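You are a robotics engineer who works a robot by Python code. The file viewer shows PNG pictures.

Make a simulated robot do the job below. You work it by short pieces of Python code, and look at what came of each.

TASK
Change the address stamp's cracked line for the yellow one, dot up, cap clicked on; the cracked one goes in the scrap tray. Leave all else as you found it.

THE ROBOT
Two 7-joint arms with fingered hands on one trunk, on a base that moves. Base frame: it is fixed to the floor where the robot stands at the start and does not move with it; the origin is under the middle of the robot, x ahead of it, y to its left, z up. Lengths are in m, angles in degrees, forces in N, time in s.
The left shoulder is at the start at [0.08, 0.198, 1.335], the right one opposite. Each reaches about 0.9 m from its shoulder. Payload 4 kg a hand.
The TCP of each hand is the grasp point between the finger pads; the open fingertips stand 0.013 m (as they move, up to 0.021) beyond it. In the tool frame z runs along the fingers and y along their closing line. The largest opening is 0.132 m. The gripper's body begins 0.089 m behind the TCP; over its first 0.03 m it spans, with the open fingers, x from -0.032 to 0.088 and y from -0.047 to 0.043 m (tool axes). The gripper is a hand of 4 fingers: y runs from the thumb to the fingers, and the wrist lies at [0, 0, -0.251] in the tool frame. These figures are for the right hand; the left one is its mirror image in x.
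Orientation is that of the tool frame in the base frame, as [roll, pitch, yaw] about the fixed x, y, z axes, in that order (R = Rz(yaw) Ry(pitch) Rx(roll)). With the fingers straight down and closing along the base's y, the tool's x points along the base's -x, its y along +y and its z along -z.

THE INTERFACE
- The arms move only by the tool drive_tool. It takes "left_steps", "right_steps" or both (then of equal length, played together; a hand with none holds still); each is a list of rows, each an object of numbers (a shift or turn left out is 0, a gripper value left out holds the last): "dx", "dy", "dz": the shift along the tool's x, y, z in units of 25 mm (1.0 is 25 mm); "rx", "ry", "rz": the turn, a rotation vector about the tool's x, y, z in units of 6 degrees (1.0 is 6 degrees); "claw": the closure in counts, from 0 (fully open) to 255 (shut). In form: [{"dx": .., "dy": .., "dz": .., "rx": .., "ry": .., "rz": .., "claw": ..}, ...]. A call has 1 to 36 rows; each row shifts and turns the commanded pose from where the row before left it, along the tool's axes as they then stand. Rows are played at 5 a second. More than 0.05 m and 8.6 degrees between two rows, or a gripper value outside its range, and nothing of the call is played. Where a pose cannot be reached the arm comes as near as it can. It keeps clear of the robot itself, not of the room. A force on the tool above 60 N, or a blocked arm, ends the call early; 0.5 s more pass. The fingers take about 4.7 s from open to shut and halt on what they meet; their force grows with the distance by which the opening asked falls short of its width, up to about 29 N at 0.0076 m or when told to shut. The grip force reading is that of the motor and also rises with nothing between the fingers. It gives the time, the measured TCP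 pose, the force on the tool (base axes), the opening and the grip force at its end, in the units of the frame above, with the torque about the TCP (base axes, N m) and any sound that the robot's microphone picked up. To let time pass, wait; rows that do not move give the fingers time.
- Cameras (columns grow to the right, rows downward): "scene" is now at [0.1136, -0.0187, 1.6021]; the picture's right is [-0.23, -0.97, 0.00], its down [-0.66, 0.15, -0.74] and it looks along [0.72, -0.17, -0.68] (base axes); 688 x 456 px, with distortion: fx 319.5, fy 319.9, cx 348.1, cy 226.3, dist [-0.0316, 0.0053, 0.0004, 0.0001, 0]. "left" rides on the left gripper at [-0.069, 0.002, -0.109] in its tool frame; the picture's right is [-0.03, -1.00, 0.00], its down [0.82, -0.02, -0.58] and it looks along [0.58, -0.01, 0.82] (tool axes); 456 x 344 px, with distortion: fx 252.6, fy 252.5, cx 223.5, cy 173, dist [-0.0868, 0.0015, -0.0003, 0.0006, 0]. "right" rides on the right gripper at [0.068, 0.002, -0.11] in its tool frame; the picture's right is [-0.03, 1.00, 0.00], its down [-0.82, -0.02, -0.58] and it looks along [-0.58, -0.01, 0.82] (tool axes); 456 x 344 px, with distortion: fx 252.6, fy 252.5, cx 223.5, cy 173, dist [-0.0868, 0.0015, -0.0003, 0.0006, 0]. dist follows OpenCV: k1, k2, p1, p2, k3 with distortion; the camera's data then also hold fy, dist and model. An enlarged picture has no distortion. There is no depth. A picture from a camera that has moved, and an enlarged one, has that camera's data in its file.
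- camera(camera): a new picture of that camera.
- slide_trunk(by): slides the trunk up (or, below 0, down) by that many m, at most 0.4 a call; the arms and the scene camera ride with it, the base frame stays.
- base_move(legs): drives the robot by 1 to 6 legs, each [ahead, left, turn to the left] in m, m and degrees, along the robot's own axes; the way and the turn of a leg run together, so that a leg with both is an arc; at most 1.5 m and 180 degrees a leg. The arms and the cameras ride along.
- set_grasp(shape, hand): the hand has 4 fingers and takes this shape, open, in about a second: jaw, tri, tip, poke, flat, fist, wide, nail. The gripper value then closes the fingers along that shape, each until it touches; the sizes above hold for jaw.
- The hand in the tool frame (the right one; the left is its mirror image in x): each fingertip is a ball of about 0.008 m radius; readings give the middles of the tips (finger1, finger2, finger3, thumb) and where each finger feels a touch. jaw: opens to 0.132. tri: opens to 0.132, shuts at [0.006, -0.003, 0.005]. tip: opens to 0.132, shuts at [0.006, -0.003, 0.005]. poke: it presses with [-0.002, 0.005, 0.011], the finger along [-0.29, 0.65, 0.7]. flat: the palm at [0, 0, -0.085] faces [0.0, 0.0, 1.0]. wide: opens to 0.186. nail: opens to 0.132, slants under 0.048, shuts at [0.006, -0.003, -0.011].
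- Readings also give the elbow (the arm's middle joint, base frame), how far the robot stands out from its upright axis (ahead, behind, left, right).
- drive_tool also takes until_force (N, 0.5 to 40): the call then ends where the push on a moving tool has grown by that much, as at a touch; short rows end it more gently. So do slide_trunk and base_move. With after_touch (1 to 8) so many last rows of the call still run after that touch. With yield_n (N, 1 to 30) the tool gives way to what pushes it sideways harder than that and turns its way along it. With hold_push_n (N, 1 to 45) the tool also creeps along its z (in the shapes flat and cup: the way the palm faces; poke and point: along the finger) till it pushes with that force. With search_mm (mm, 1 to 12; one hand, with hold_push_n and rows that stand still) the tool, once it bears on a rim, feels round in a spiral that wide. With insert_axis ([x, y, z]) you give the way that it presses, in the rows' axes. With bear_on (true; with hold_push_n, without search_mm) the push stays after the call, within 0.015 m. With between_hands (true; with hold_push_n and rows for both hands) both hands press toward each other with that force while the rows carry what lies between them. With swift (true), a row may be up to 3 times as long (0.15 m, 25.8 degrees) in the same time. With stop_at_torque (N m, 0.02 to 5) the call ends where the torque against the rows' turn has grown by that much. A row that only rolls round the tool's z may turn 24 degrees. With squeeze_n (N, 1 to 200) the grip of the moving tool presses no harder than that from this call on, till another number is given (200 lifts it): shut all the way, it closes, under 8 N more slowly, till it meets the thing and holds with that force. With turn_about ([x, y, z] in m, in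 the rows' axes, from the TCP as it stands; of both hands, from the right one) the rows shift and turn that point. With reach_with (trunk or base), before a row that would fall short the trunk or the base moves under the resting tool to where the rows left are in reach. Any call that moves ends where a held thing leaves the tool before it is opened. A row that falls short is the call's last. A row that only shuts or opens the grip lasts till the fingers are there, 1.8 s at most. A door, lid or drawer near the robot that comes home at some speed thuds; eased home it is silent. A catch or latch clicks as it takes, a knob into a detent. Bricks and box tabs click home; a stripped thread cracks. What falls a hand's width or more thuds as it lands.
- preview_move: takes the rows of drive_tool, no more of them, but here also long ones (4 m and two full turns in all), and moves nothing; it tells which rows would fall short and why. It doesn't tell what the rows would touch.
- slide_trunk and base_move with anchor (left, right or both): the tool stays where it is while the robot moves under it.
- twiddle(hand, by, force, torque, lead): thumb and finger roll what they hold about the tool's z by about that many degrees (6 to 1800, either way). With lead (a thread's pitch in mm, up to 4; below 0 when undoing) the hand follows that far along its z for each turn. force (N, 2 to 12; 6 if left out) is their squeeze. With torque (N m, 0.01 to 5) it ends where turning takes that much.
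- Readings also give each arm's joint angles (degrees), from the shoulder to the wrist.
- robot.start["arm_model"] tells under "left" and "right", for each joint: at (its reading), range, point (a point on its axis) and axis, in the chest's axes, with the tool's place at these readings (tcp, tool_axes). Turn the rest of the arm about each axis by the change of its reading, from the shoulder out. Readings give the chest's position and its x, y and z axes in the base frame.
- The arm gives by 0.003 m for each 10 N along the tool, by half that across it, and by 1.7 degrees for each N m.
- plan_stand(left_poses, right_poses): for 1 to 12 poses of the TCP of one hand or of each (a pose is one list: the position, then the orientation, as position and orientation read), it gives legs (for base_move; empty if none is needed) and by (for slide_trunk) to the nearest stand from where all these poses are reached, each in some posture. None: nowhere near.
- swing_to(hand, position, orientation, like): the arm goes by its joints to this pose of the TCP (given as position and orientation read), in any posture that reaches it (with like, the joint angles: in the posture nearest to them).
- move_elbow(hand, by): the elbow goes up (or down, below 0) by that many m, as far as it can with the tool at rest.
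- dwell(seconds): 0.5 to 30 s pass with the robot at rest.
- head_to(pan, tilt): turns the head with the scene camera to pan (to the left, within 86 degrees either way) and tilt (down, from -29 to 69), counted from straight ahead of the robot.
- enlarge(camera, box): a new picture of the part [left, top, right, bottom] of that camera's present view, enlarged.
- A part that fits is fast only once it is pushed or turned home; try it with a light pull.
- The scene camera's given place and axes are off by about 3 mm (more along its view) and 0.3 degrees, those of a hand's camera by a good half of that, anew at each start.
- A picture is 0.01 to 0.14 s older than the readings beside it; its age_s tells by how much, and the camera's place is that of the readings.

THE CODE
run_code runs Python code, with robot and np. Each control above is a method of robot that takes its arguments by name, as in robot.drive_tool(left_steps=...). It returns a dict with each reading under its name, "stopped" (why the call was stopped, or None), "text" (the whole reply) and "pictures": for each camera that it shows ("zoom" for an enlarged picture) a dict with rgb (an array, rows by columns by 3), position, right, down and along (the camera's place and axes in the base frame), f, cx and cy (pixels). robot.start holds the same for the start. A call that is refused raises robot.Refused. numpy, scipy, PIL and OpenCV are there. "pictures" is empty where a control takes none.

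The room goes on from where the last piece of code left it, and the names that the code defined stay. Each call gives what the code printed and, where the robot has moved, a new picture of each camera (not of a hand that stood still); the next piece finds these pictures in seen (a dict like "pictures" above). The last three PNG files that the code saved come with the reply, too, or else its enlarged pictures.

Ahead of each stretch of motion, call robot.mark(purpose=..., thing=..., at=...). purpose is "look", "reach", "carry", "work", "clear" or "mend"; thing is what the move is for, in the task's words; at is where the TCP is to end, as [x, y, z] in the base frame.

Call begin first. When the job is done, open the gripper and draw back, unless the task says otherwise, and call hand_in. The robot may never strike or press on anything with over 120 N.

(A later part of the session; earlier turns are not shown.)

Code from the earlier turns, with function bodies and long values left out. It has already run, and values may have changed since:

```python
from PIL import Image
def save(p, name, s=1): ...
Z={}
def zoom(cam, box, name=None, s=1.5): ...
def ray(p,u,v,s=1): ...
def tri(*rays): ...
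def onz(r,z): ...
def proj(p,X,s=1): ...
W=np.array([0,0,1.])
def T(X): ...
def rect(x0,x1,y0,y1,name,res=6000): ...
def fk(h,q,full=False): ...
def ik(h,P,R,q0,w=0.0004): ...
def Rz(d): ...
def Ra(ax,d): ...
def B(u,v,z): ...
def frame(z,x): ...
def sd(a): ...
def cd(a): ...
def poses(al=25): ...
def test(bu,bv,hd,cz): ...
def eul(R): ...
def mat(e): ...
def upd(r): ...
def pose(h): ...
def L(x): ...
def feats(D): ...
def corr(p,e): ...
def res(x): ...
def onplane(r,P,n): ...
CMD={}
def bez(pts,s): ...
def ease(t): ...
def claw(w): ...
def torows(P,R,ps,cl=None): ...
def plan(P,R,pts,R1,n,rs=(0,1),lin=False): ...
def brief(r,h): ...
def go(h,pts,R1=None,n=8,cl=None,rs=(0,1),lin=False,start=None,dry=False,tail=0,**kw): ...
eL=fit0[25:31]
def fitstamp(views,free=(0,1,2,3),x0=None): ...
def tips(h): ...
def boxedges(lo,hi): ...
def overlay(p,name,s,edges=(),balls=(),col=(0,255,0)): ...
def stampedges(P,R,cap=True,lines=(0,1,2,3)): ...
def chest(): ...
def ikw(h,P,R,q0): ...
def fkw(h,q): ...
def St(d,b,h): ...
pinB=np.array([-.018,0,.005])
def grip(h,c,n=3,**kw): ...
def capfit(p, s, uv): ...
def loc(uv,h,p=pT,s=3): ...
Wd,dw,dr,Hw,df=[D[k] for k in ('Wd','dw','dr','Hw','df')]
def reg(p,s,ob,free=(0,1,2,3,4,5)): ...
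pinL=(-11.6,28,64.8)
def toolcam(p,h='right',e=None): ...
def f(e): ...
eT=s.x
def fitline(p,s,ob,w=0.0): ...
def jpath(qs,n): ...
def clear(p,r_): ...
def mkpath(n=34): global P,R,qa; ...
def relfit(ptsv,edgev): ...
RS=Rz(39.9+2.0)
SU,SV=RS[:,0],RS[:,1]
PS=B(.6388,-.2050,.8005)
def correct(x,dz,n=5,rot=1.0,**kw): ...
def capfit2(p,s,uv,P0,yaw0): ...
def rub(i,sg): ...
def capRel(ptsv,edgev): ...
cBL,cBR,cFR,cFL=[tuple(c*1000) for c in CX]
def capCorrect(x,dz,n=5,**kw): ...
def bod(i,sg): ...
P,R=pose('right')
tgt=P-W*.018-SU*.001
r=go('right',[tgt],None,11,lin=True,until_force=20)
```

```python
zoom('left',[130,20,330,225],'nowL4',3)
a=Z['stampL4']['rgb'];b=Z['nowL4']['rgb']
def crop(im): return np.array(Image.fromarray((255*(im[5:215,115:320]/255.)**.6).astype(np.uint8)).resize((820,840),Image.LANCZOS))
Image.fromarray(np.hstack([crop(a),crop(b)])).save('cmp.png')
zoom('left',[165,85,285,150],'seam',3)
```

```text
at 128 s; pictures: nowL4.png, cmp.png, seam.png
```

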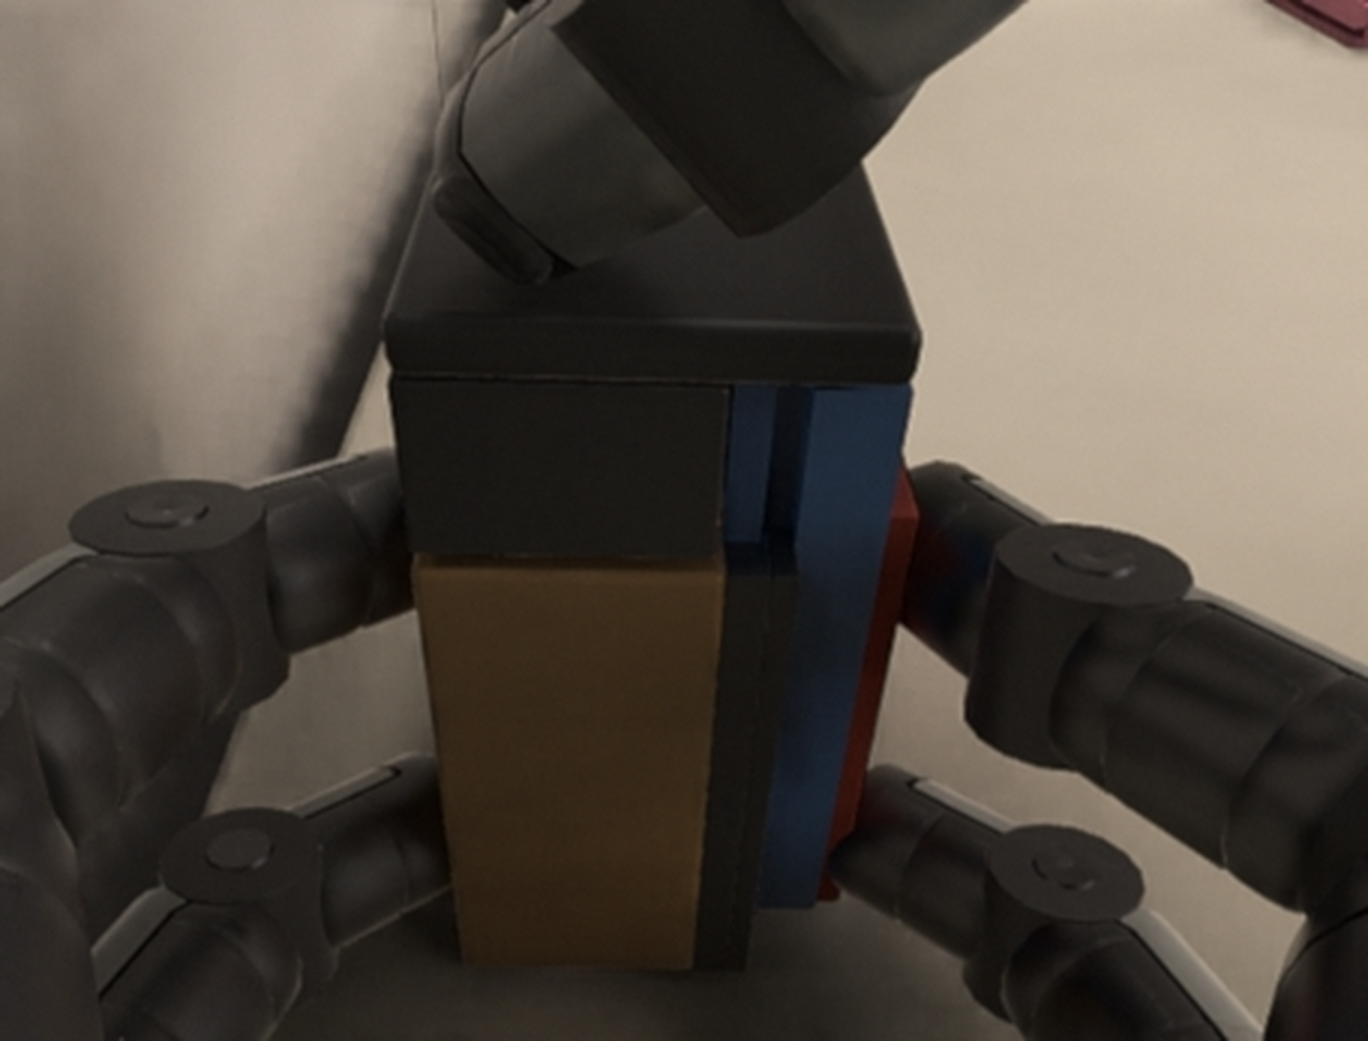

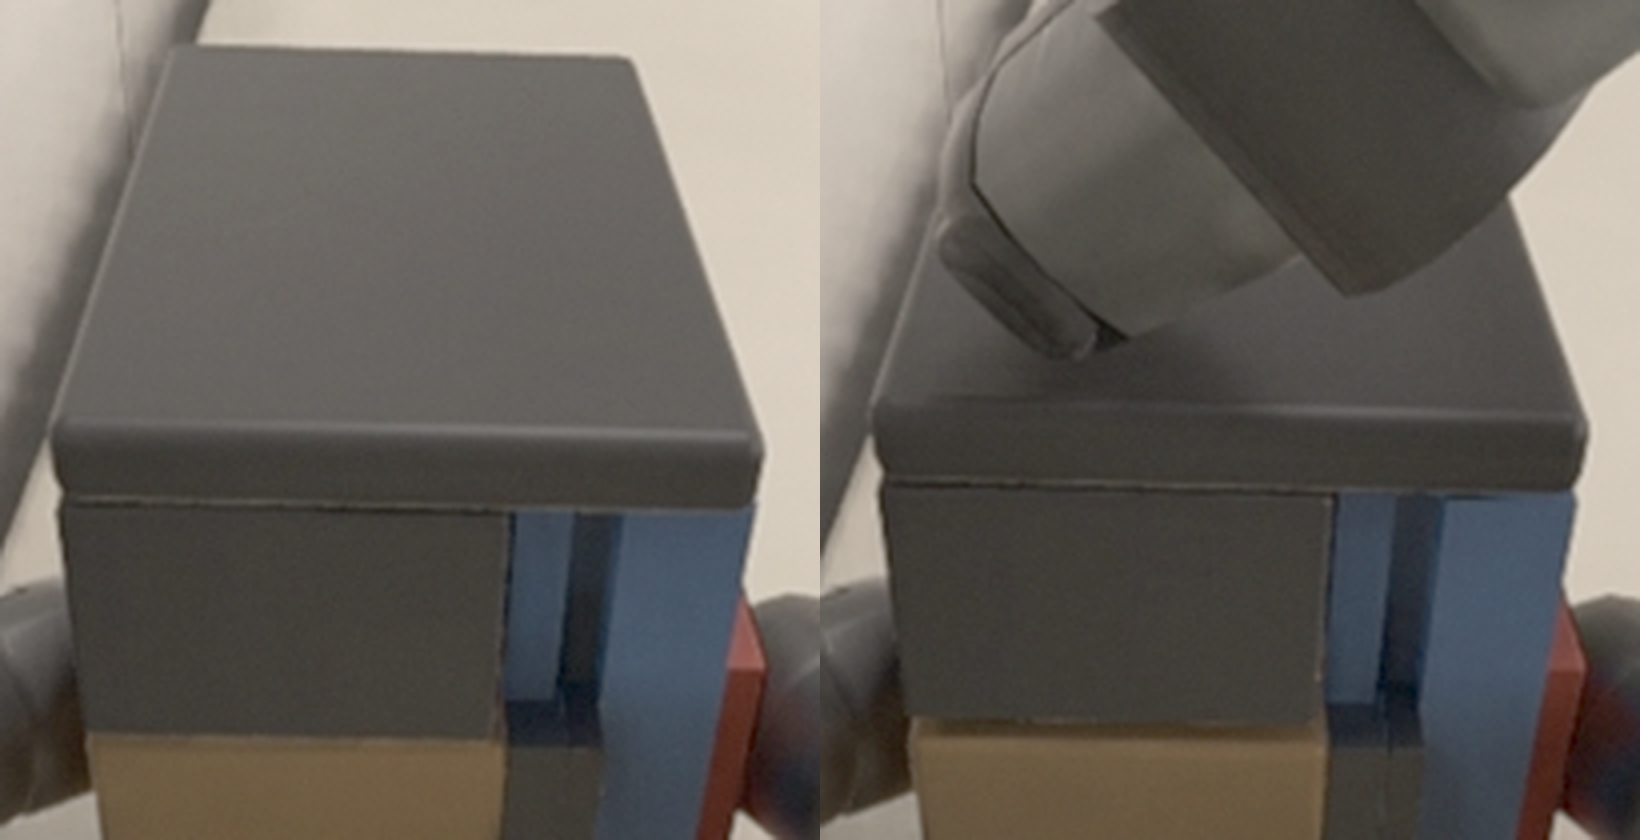

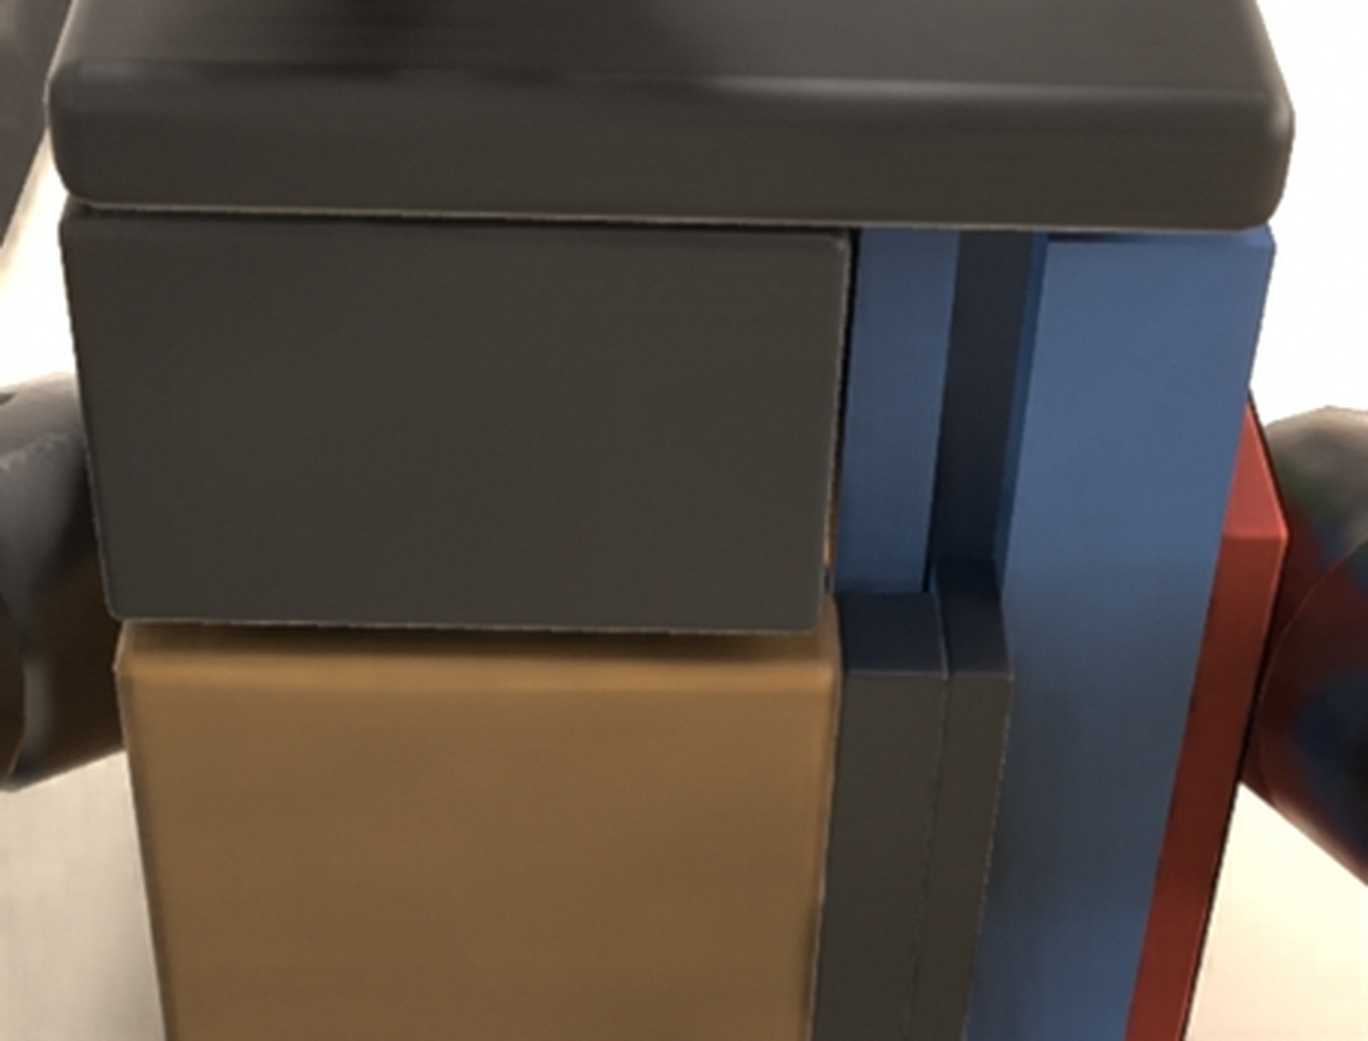

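```python
q0_,_,_=reg(corr(Z['stampL4'],eL),3,dict(blt=(410,564),flt=(723,573),btl=(912,396),brtl=(918,517),blb=(460,966),flb=(693,970),rlb=(745,970),bbl=(814,908),brbl=(837,900)),free=(0,1,2,3))
def same(q,p): q=dict(q); q.update(f=p['f'],cx=p['cx'],cy=p['cy']); return q
def hh(q,uv,b): return 1000*onplane(ray(q,*uv,3),np.array([0,b/1000,0]),np.array([0,1,0]))
print('start far',hh(q0_,(490,48),-35.5),hh(q0_,(810,57),-35.5),'near',hh(q0_,(560,394),36.5),'rail',hh(q0_,(760,574),36.5))
q7=same(q0_,Z['cap2L7'])
print('L7 far',hh(q7,(445,187),-35.5),hh(q7,(845,200),-35.5),'near',hh(q7,(500,611),36.5))
print('L8 near',hh(q7,(530,611),36.5),'rail',hh(q7,(780,859),36.5))
print('L9 near',hh(q7,(530,613),36.5),'rail',hh(q7,(780,859),36.5))
zoom('scene',[262,298,320,352],'capS9',2)
```

```text
fit [ 639.1259 -206.689   799.3244    1.2765    0.        0.    ] rms px 2.38
start far [ -1.6785 -35.5     79.0001] [-38.7422 -35.5     79.0919] near [-13.4482  36.5     74.1242] rail [-30.4231  36.5     57.7156]
L7 far [ -2.0879 -35.5     80.1354] [-38.9659 -35.5     80.0892] near [-11.7224  36.5     75.5418]
L8 near [-13.5564  36.5     75.5924] rail [-30.5124  36.5     57.6516]
L9 near [-13.5532  36.5     75.4619] rail [-30.5124  36.5     57.6516]
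at 128 s; pictures: capS9.png
```

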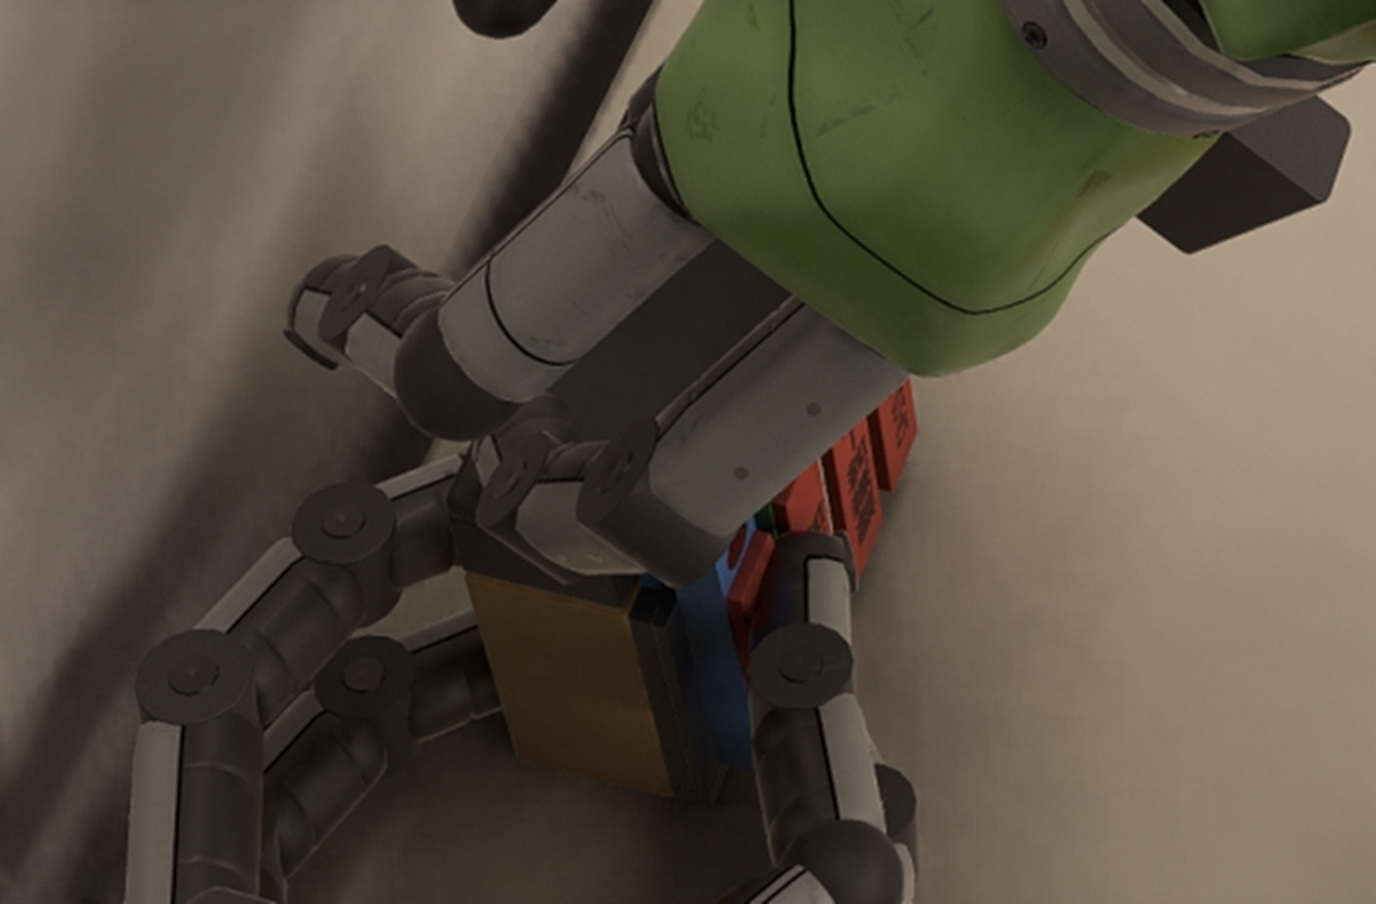

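```python
P,R=pose('right'); tgt=P-W*.010+SV*.003-SU*.0015
r=go('right',[tgt],None,7,lin=True,until_force=16,tail=2); print(r['left_ft_force'])
zoom('left',[130,0,330,160],'cap2L10',3)
```

```text
right t 130.6 stopped stopped in row 9 (right hand): the force on the tool changed by as much as was asked; the commanded pose now lies on the row's line, as far along as the tool got T [ 0.6366 -0.2072  0.9082] F [-1.2, 1.5, 4.0] Tq [0.09, 0.15, 0.0] w 0.0421 grip 0.1 q [-11.1, -11.2, 73.9, 25.7, 59.2, -74.0, 48.7]
   err mm (u,v,z) [ 1.7321 -2.7924 10.4   ] deg [ 0.226  -0.3929 -0.089 ]
   tips [[0.0182, 0.0294, 0.0051], [-0.0175, 0.0297, 0.0058], [-0.018, -0.0263, 0.0056], [0.0176, -0.0299, 0.005]]
    {'left_mean force': [5.64, -1.29, -0.74], 'left_touch': [[-0.0175, 0.0227, 0.0041], [0.0183, 0.0227, 0.0042], [0.0184, -0.0213, 0.0033], [-0.0174, -0.0221, 0.005]], 'right_mean force': [-5.48, 2.33, 35.78], 'right_touch': [None, None, [-0.0227, -0.0265, 0.0151], None], "right joints allow a turn about the tool's z of": [130.0, -230.0], 'stopped in row 9 (right hand)': "the force on the tool changed by as much as was asked; the commanded pose now lies on the row's line, as far along as the tool got"}
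[1.4, 0.1, 2.1]
at 131 s; pictures: scene, cap2L10.png
```

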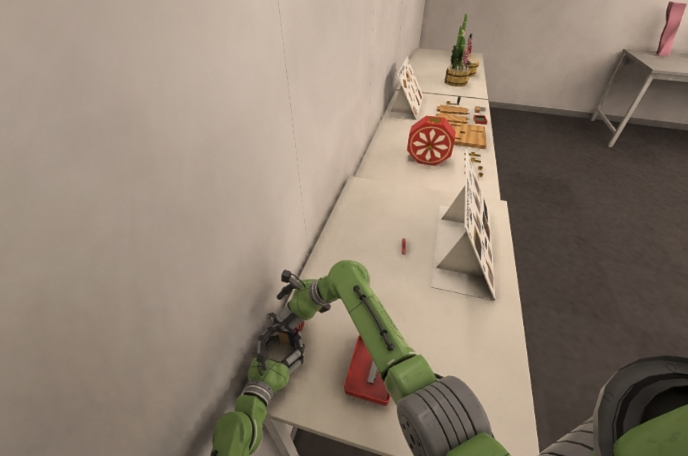

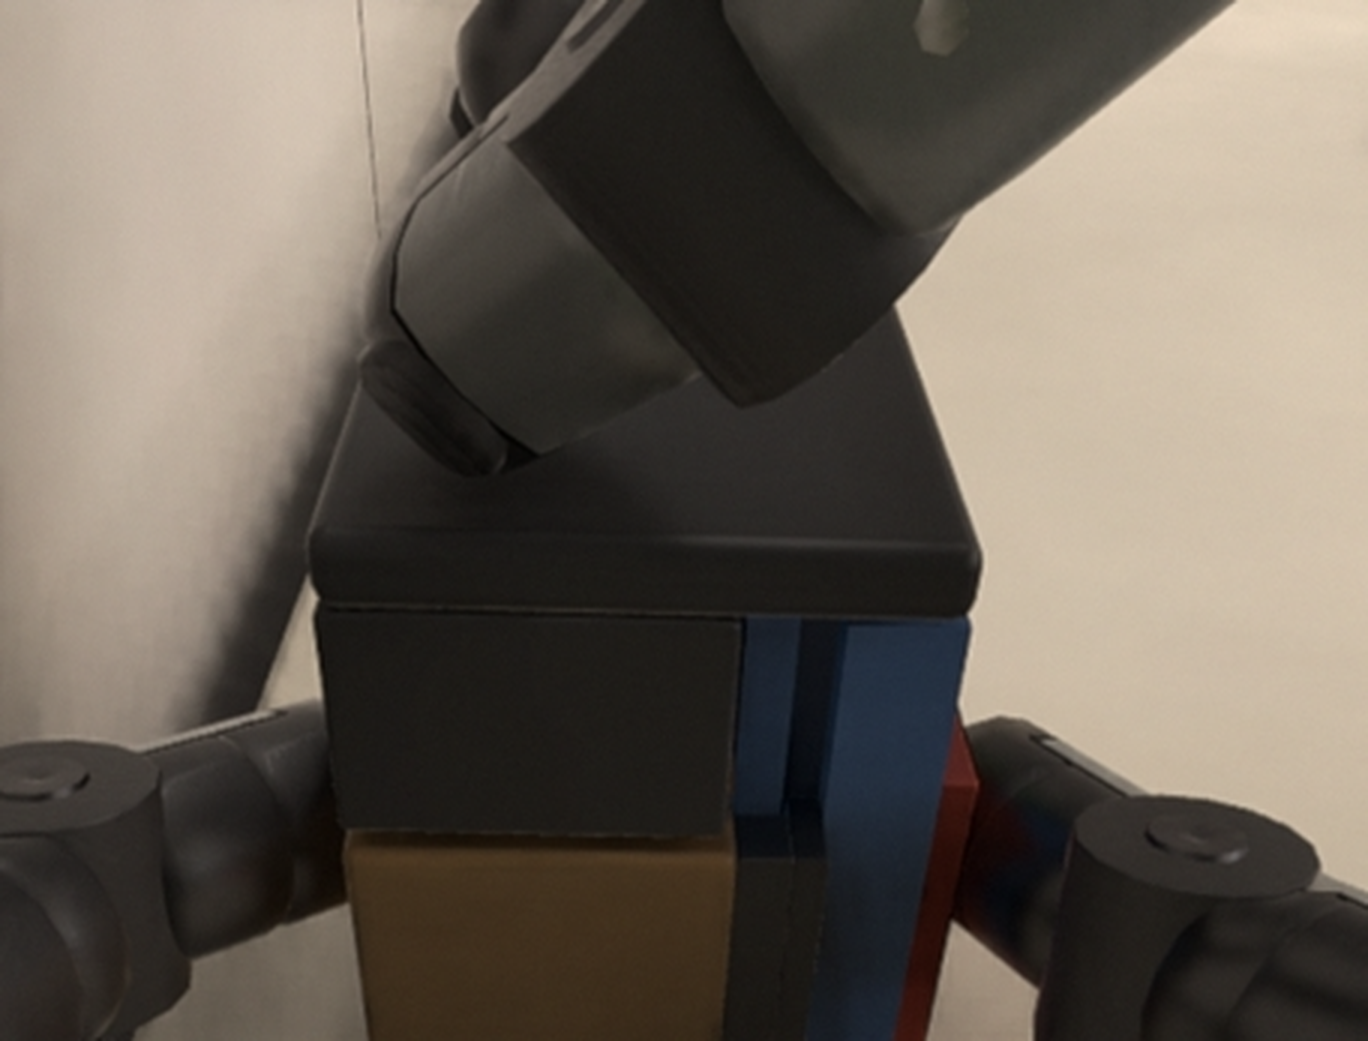

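```python
P,R=pose('right'); print(1000*RS.T@(P+R@pinB-PS))
tgt=St(12,0,70)-R@pinB
robot.mark(purpose='reach',thing='cap',at=L(tgt))
top=np.array([tgt[0],tgt[1],P[2]+.004])
ps=plan(P,R,[top],R,2)+[(top,R)]*5+plan(top,R,[tgt],R,5)
r=upd(robot.drive_tool(right_steps=torows(P,R,ps,[None]+[claw(.083)]*11))); CMD['right']=ps[-1]; brief(r,'right')
print([1000*RS.T@(t-PS) for t in tips('right')])
zoom('right',[120,120,340,290],'cap2R11',3)
zoom('left',[130,0,330,160],'cap2L11',3)
```

```text
[-11.4789  -2.0759  91.4526]
right t 133.3 stopped None T [ 0.6358 -0.2049  0.8828] F [-1.1, -0.2, 0.4] Tq [0.01, 0.01, -0.02] w 0.0812 grip 0.1 q [-11.3, -10.5, 70.5, 25.5, 59.0, -70.8, 45.4]
   err mm (u,v,z) [-0.2481  0.2112 -3.9474] deg [-0.2832 -0.0091  0.0177]
   tips [[0.0179, 0.049, 0.0047], [-0.0185, 0.0486, 0.0058], [-0.0181, -0.0493, 0.0056], [0.018, -0.0488, 0.006]]
    {'left_touch': [[-0.0177, 0.0232, 0.0045], [0.0175, 0.0222, 0.0045], [0.0178, -0.0213, 0.0044], [-0.0176, -0.0215, 0.0044]], "right joints allow a turn about the tool's z of": [130.0, -230.0]}
[array([ 12.7354, -48.8601,  91.8483]), array([-12.2697, -48.4678,  65.3734]), array([-11.6451,  49.4312,  65.3133]), array([14.2058, 48.9284, 90.5144])]
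at 133 s; pictures: scene, right, cap2R11.png, cap2L11.png
```

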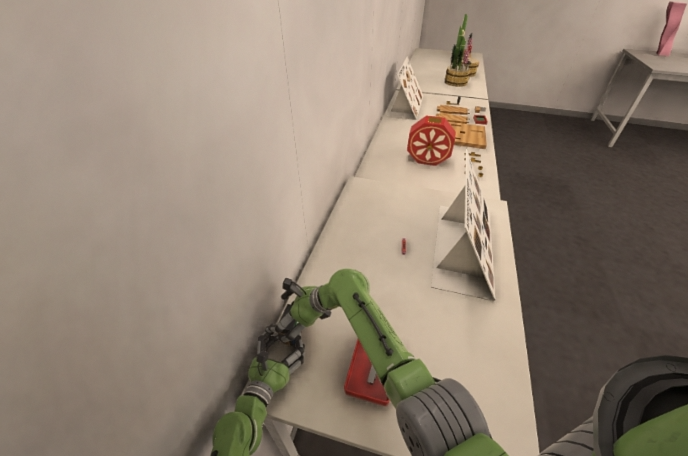

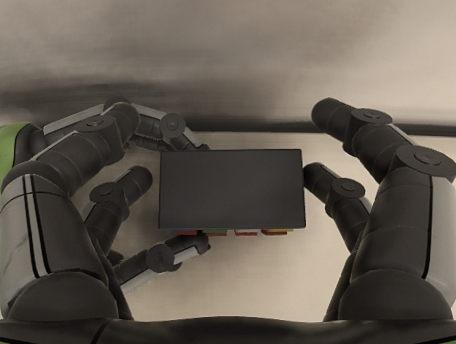

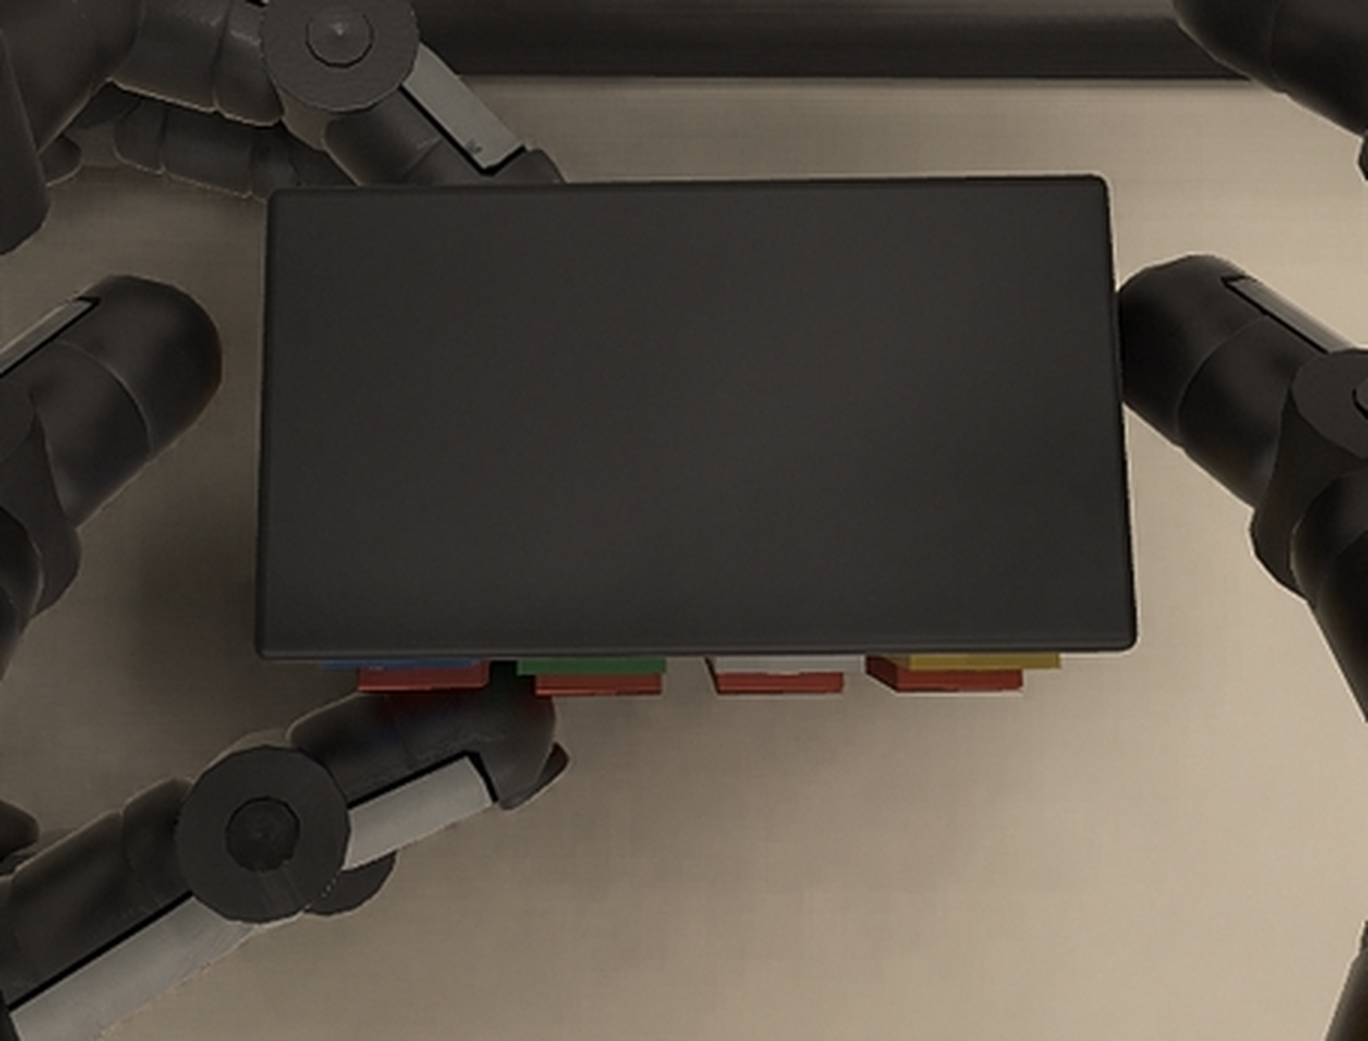

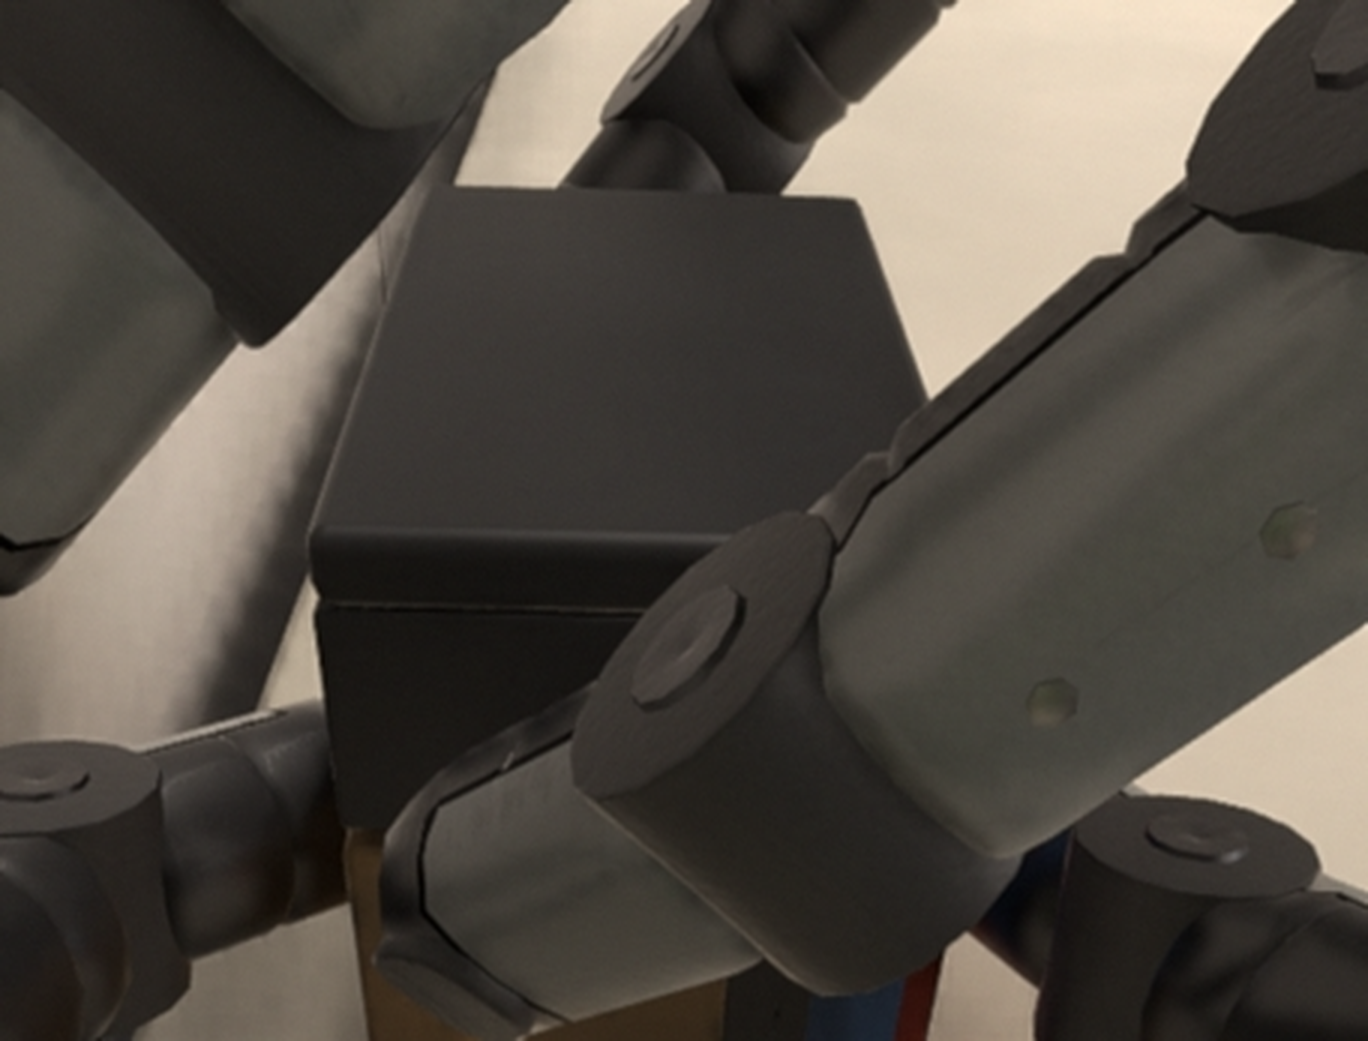

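```python
P,R=pose('right'); tgt=P-SV*.0025+SU*.0015+W*.002
r=go('right',[tgt],None,2,cl=[claw(.079),claw(.052)]+[None]*5,tail=5)
P,R=pose('right'); robot.mark(purpose='work',thing='cap',at=L(P+W*.004))
r=go('right',[P+W*.004],None,4,lin=True,tail=3)
zoom('left',[130,0,330,160],'cap2L12',3)
```

```text
right t 135.2 stopped None T [ 0.6367 -0.208   0.8847] F [-1.4, 0.1, 0.6] Tq [-0.01, 0.03, -0.01] w 0.0573 grip 0.0 q [-11.2, -9.6, 70.1, 25.1, 59.0, -70.9, 45.5]
   err mm (u,v,z) [-0.6696 -0.6667 -0.1   ] deg [-0. -0.  0.]
   tips [[0.0183, 0.0333, 0.0051], [-0.0191, 0.042, 0.0063], [-0.0179, -0.043, 0.0056], [0.0181, -0.0344, 0.0048]]
    {'left_mean force': [1.01, -0.05, 2.7], 'left_touch': [[-0.0181, 0.0233, 0.0041], [0.0178, 0.0237, 0.0038], [0.018, -0.0229, 0.0038], [-0.0175, -0.0224, 0.0049]], 'right_mean force': [-0.73, 0.08, -0.39], 'right_touch': [None, [-0.0177, 0.0359, 0.0053], [-0.018, -0.0378, 0.0054], None], "right joints allow a turn about the tool's z of": [130.0, -230.0]}
right t 137.1 stopped None T [ 0.6377 -0.2059  0.8873] F [-0.7, -0.4, 0.4] Tq [-0.01, 0.0, -0.02] w 0.0568 grip 0.1 q [-11.3, -10.2, 70.8, 25.4, 59.0, -71.3, 46.0]
   err mm (u,v,z) [ 1.015   2.1493 -1.4   ] deg [-0.1416 -0.0048 -0.2412]
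   tips [[0.0181, 0.0337, 0.005], [-0.0191, 0.042, 0.0063], [-0.0183, -0.0417, 0.0061], [0.0181, -0.0344, 0.0048]]
    {'left_mean force': [0.87, -0.05, 3.17], 'left_touch': [[-0.018, 0.0226, 0.0046], [0.0186, 0.023, 0.0041], [0.0183, -0.022, 0.0039], [-0.0178, -0.0217, 0.0051]], 'right_mean force': [-0.08, -0.03, -0.69], 'right_touch': [None, [-0.0175, 0.0372, 0.006], [-0.0182, -0.0364, 0.006], None], "right joints allow a turn about the tool's z of": [130.0, -230.0], 'heard': 'pop'}
at 137 s; pictures: scene, right, cap2L12.png
```

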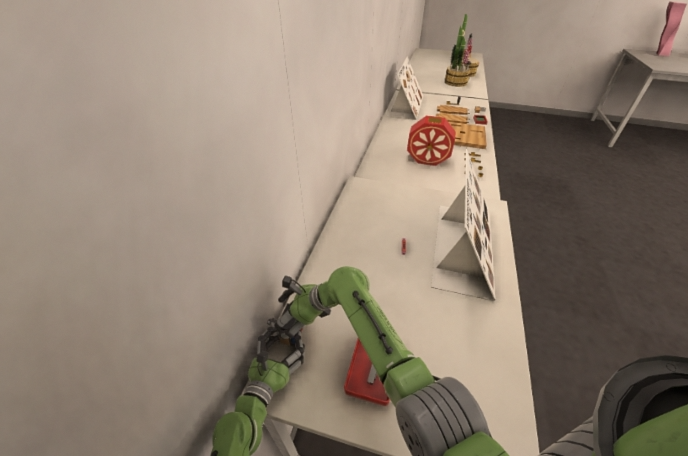

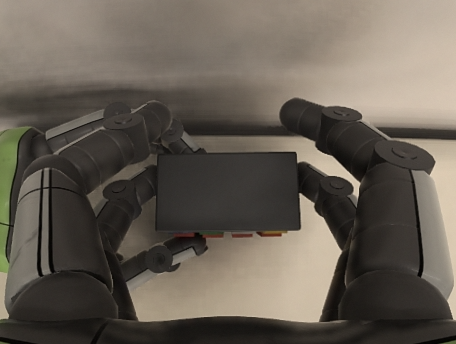

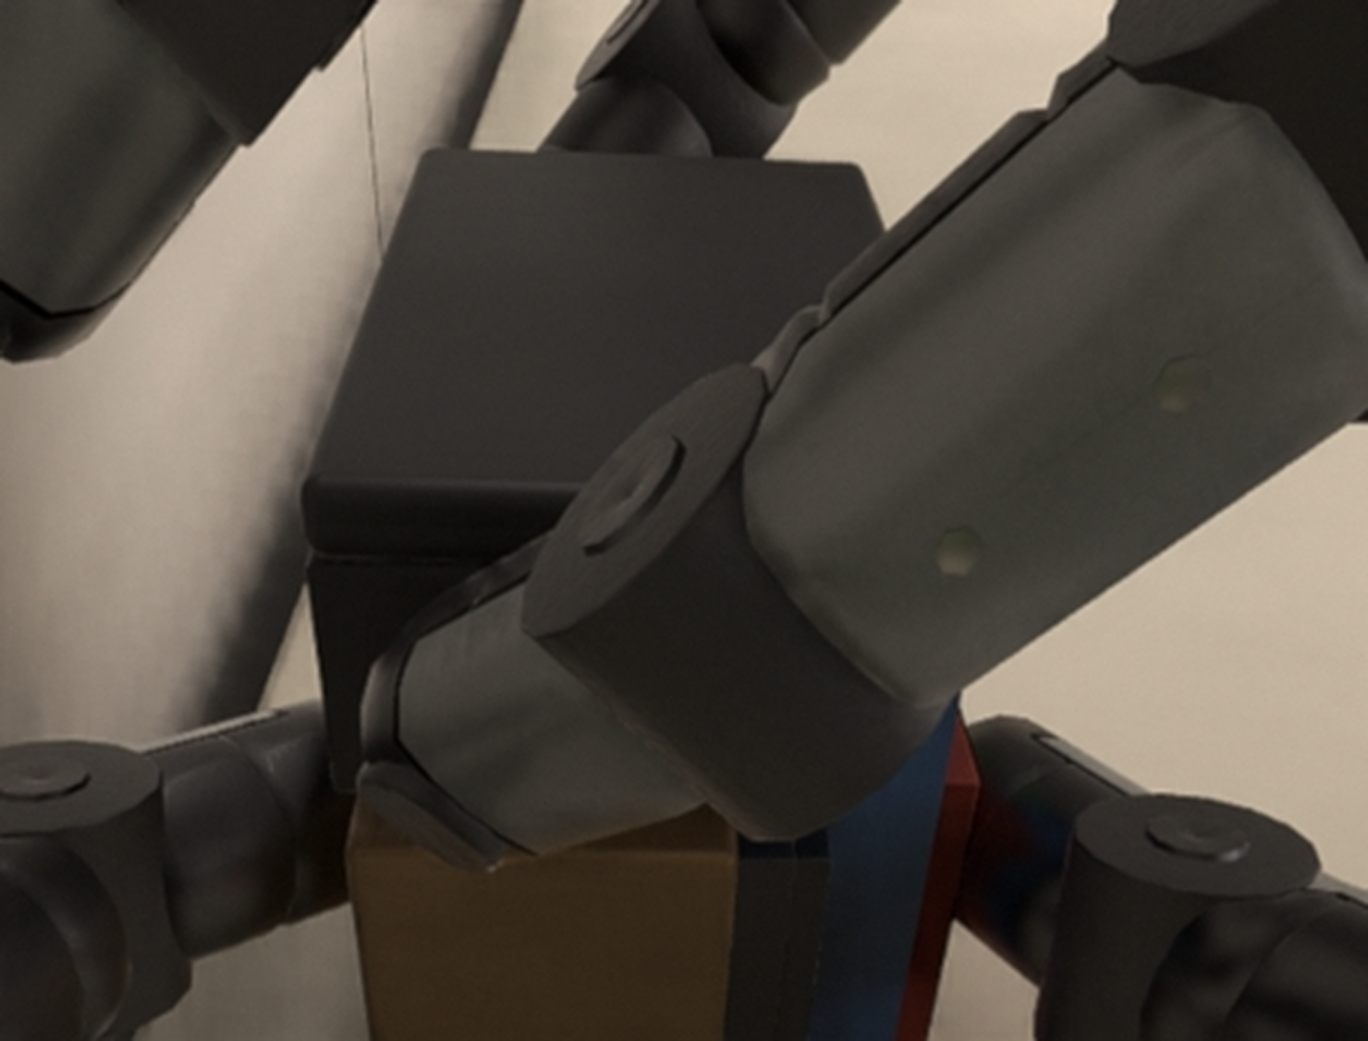

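```python
P,R=pose('right'); robot.mark(purpose='mend',thing='cap',at=L(P+W*.014))
r=go('right',[P+W*.014],None,5)
zoom('right',[120,120,340,290],'cap3R0',3)
zoom('left',[130,0,330,160],'cap3L0',3)
```

```text
right t 138.3 stopped None T [ 0.6374 -0.2071  0.9018] F [0.0, 0.1, -0.3] Tq [0.01, -0.03, 0.01] w 0.0568 grip 0.1 q [-11.4, -10.9, 73.0, 25.7, 58.9, -72.9, 47.9]
   err mm (u,v,z) [-0.322  -1.1646  0.5   ] deg [-0. -0.  0.]
   tips [[0.0181, 0.0337, 0.005], [-0.0191, 0.042, 0.0063], [-0.0176, -0.0426, 0.0057], [0.0181, -0.0344, 0.0048]]
    {'left_touch': [[-0.0177, 0.0237, 0.0047], [0.018, 0.0222, 0.0034], [0.0179, -0.0221, 0.004], [-0.0179, -0.0219, 0.0057]], 'right_touch': [None, [-0.0177, 0.0376, 0.007], [-0.0176, -0.0374, 0.0067], None], "right joints allow a turn about the tool's z of": [130.0, -230.0]}
at 138 s; pictures: scene, right, cap3R0.png, cap3L0.png
```

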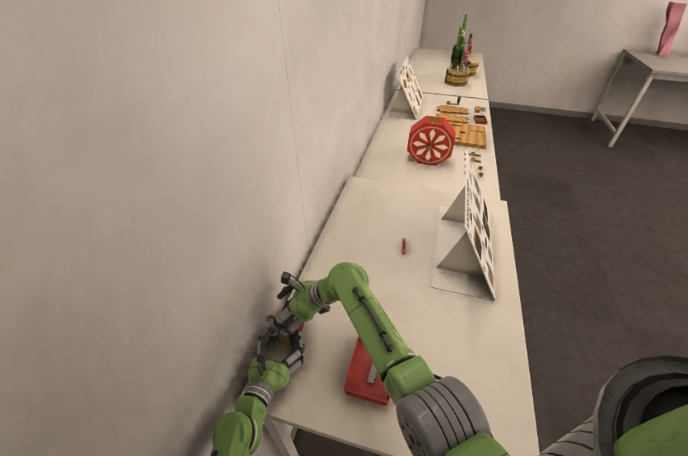

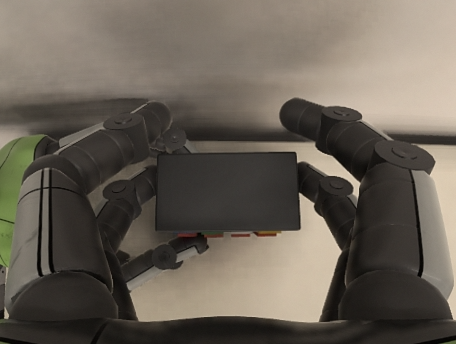

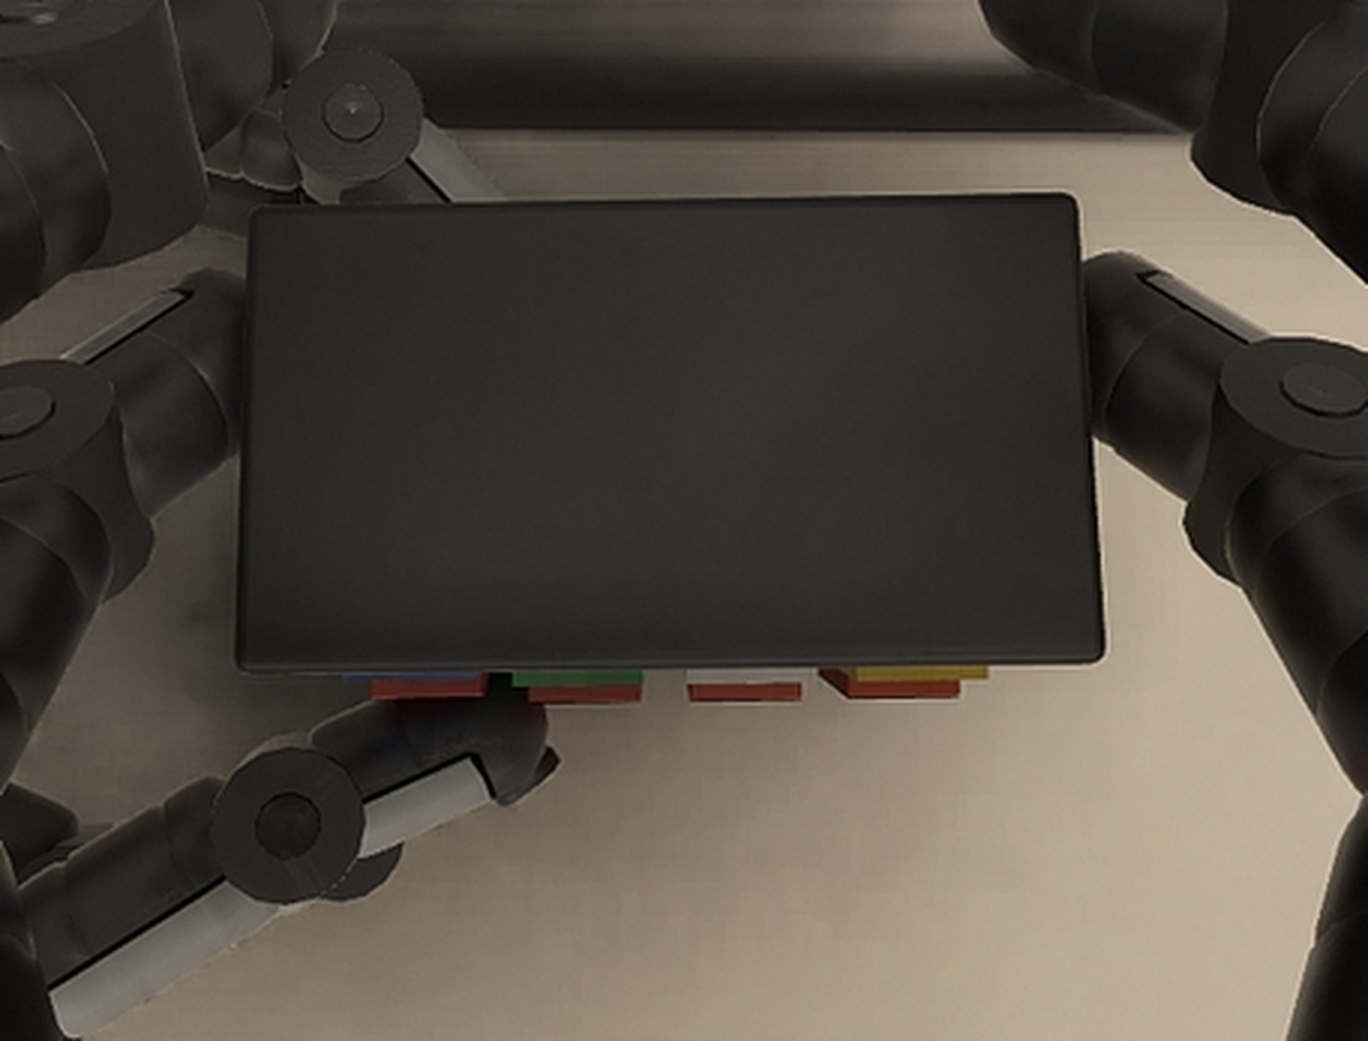

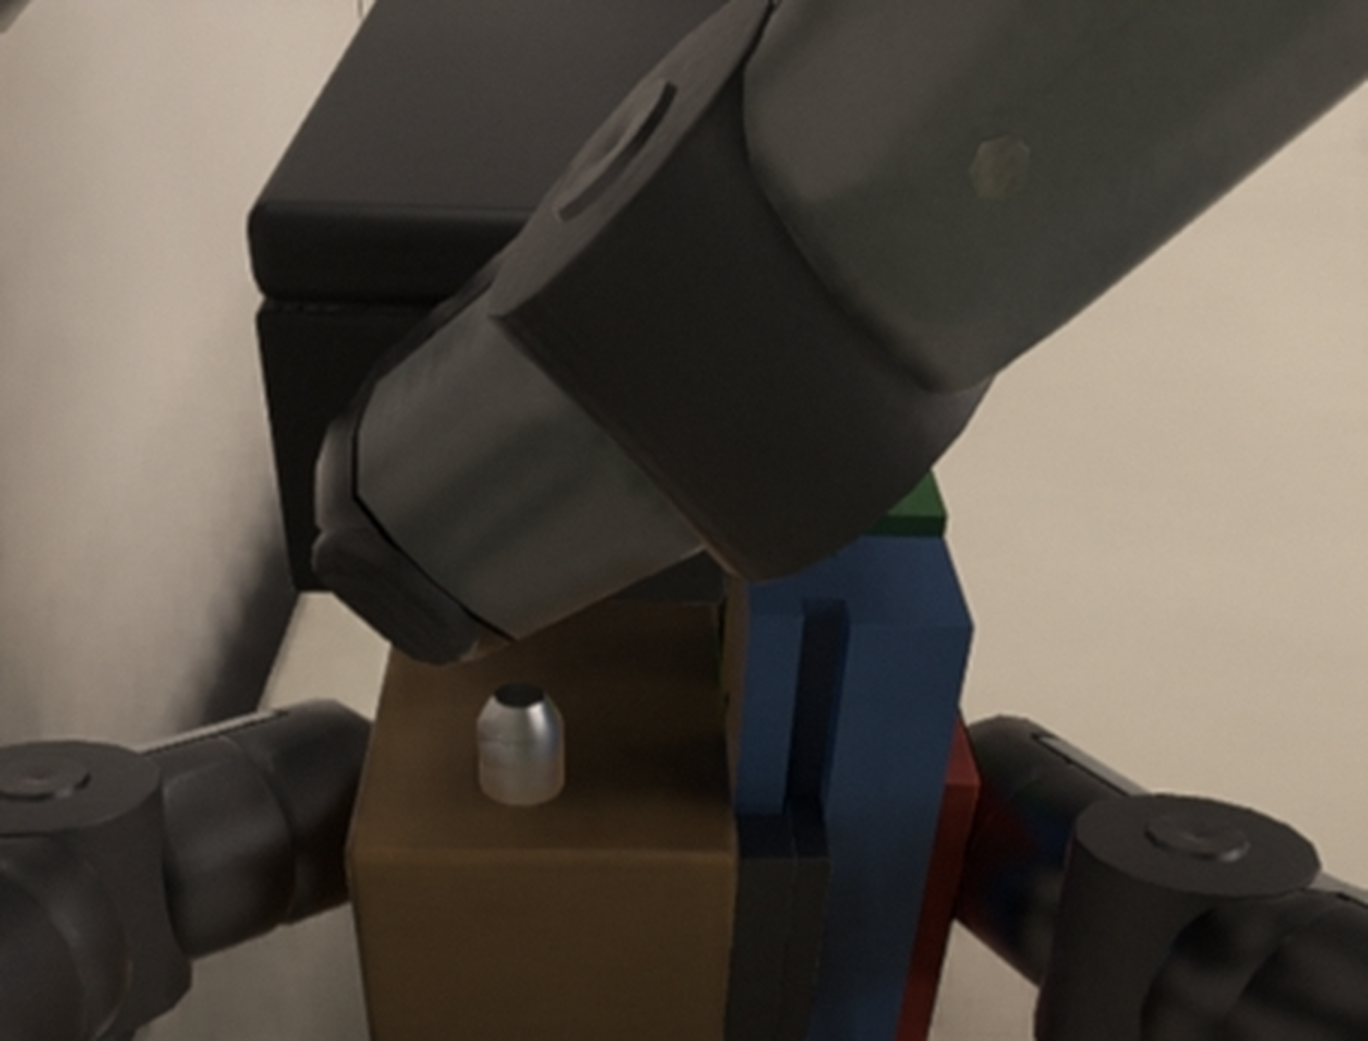

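```python
qR,_,_=reg(corr(Z['cap3R0'],eT),3,{rub(3,-1):(961,698),rub(3,1):(847,699),rub(2,-1):(802,700),rub(2,1):(689,702),rub(1,-1):(642,702),rub(1,1):(529,704),bod(3,-1):(989,678),bod(1,-1):(643,683),bod(1,1):(512,686)},free=(0,1,2,3))
qL_,_,_=reg(corr(Z['cap3L0'],eL),3,{'blt':(348,849),'flt':(735,855),'btl':(973,627),'btr':(943,537),pinL:(520,695),'brtl':(979,784)},free=(0,1,2,3))
capRp={cFL:(235,672),cFR:(1106,661),cBL:(248,207),cBR:(1077,193)}
x=capRel([(qR,3,capRp),(qL_,3,{(0,Wd,0):(293,589),(-26.4,Wd,0):(724,603),(0,Wd,16):(256,305)})],[])
P,R=pose('right'); robot.mark(purpose='mend',thing='cap',at=L(P-W*.019))
r=capCorrect(np.array([x[0]*.7,x[1]*.7,0,0,0,0]),x[2]-9.0,n=4,until_force=2)
zoom('right',[120,120,340,290],'cap3R1',3)
zoom('left',[130,0,330,160],'cap3L1',3)
```

```text
fit [ 640.3785 -206.7848  801.3163    1.4964    0.        0.    ] rms px 1.51
fit [ 639.7811 -207.6093  798.4805    2.0388    0.        0.    ] rms px 1.38
cap off seat [ 1.3488 -0.0608 17.0969  2.5666 -0.688  -0.0255] rms 2.37
right t 139.6 stopped None T [ 0.636  -0.2086  0.8941] F [-0.4, 0.0, 0.6] Tq [0.02, 0.01, 0.0] w 0.0568 grip 0.1 q [-11.1, -10.6, 71.8, 25.6, 59.1, -72.1, 46.7]
   err mm (u,v,z) [-0.4787 -1.5565  0.3969] deg [-0. -0.  0.]
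   tips [[0.0181, 0.0337, 0.005], [-0.0191, 0.042, 0.0063], [-0.0176, -0.0426, 0.0057], [0.0181, -0.0344, 0.0048]]
    {'left_touch': [[-0.0181, 0.0232, 0.0043], [0.0184, 0.023, 0.004], [0.0177, -0.0217, 0.0037], [-0.0177, -0.022, 0.0052]], 'right_touch': [None, [-0.0183, 0.0369, 0.0061], [-0.018, -0.0368, 0.006], None], "right joints allow a turn about the tool's z of": [130.0, -230.0]}
at 140 s; pictures: scene, right, cap3R1.png, cap3L1.png
```

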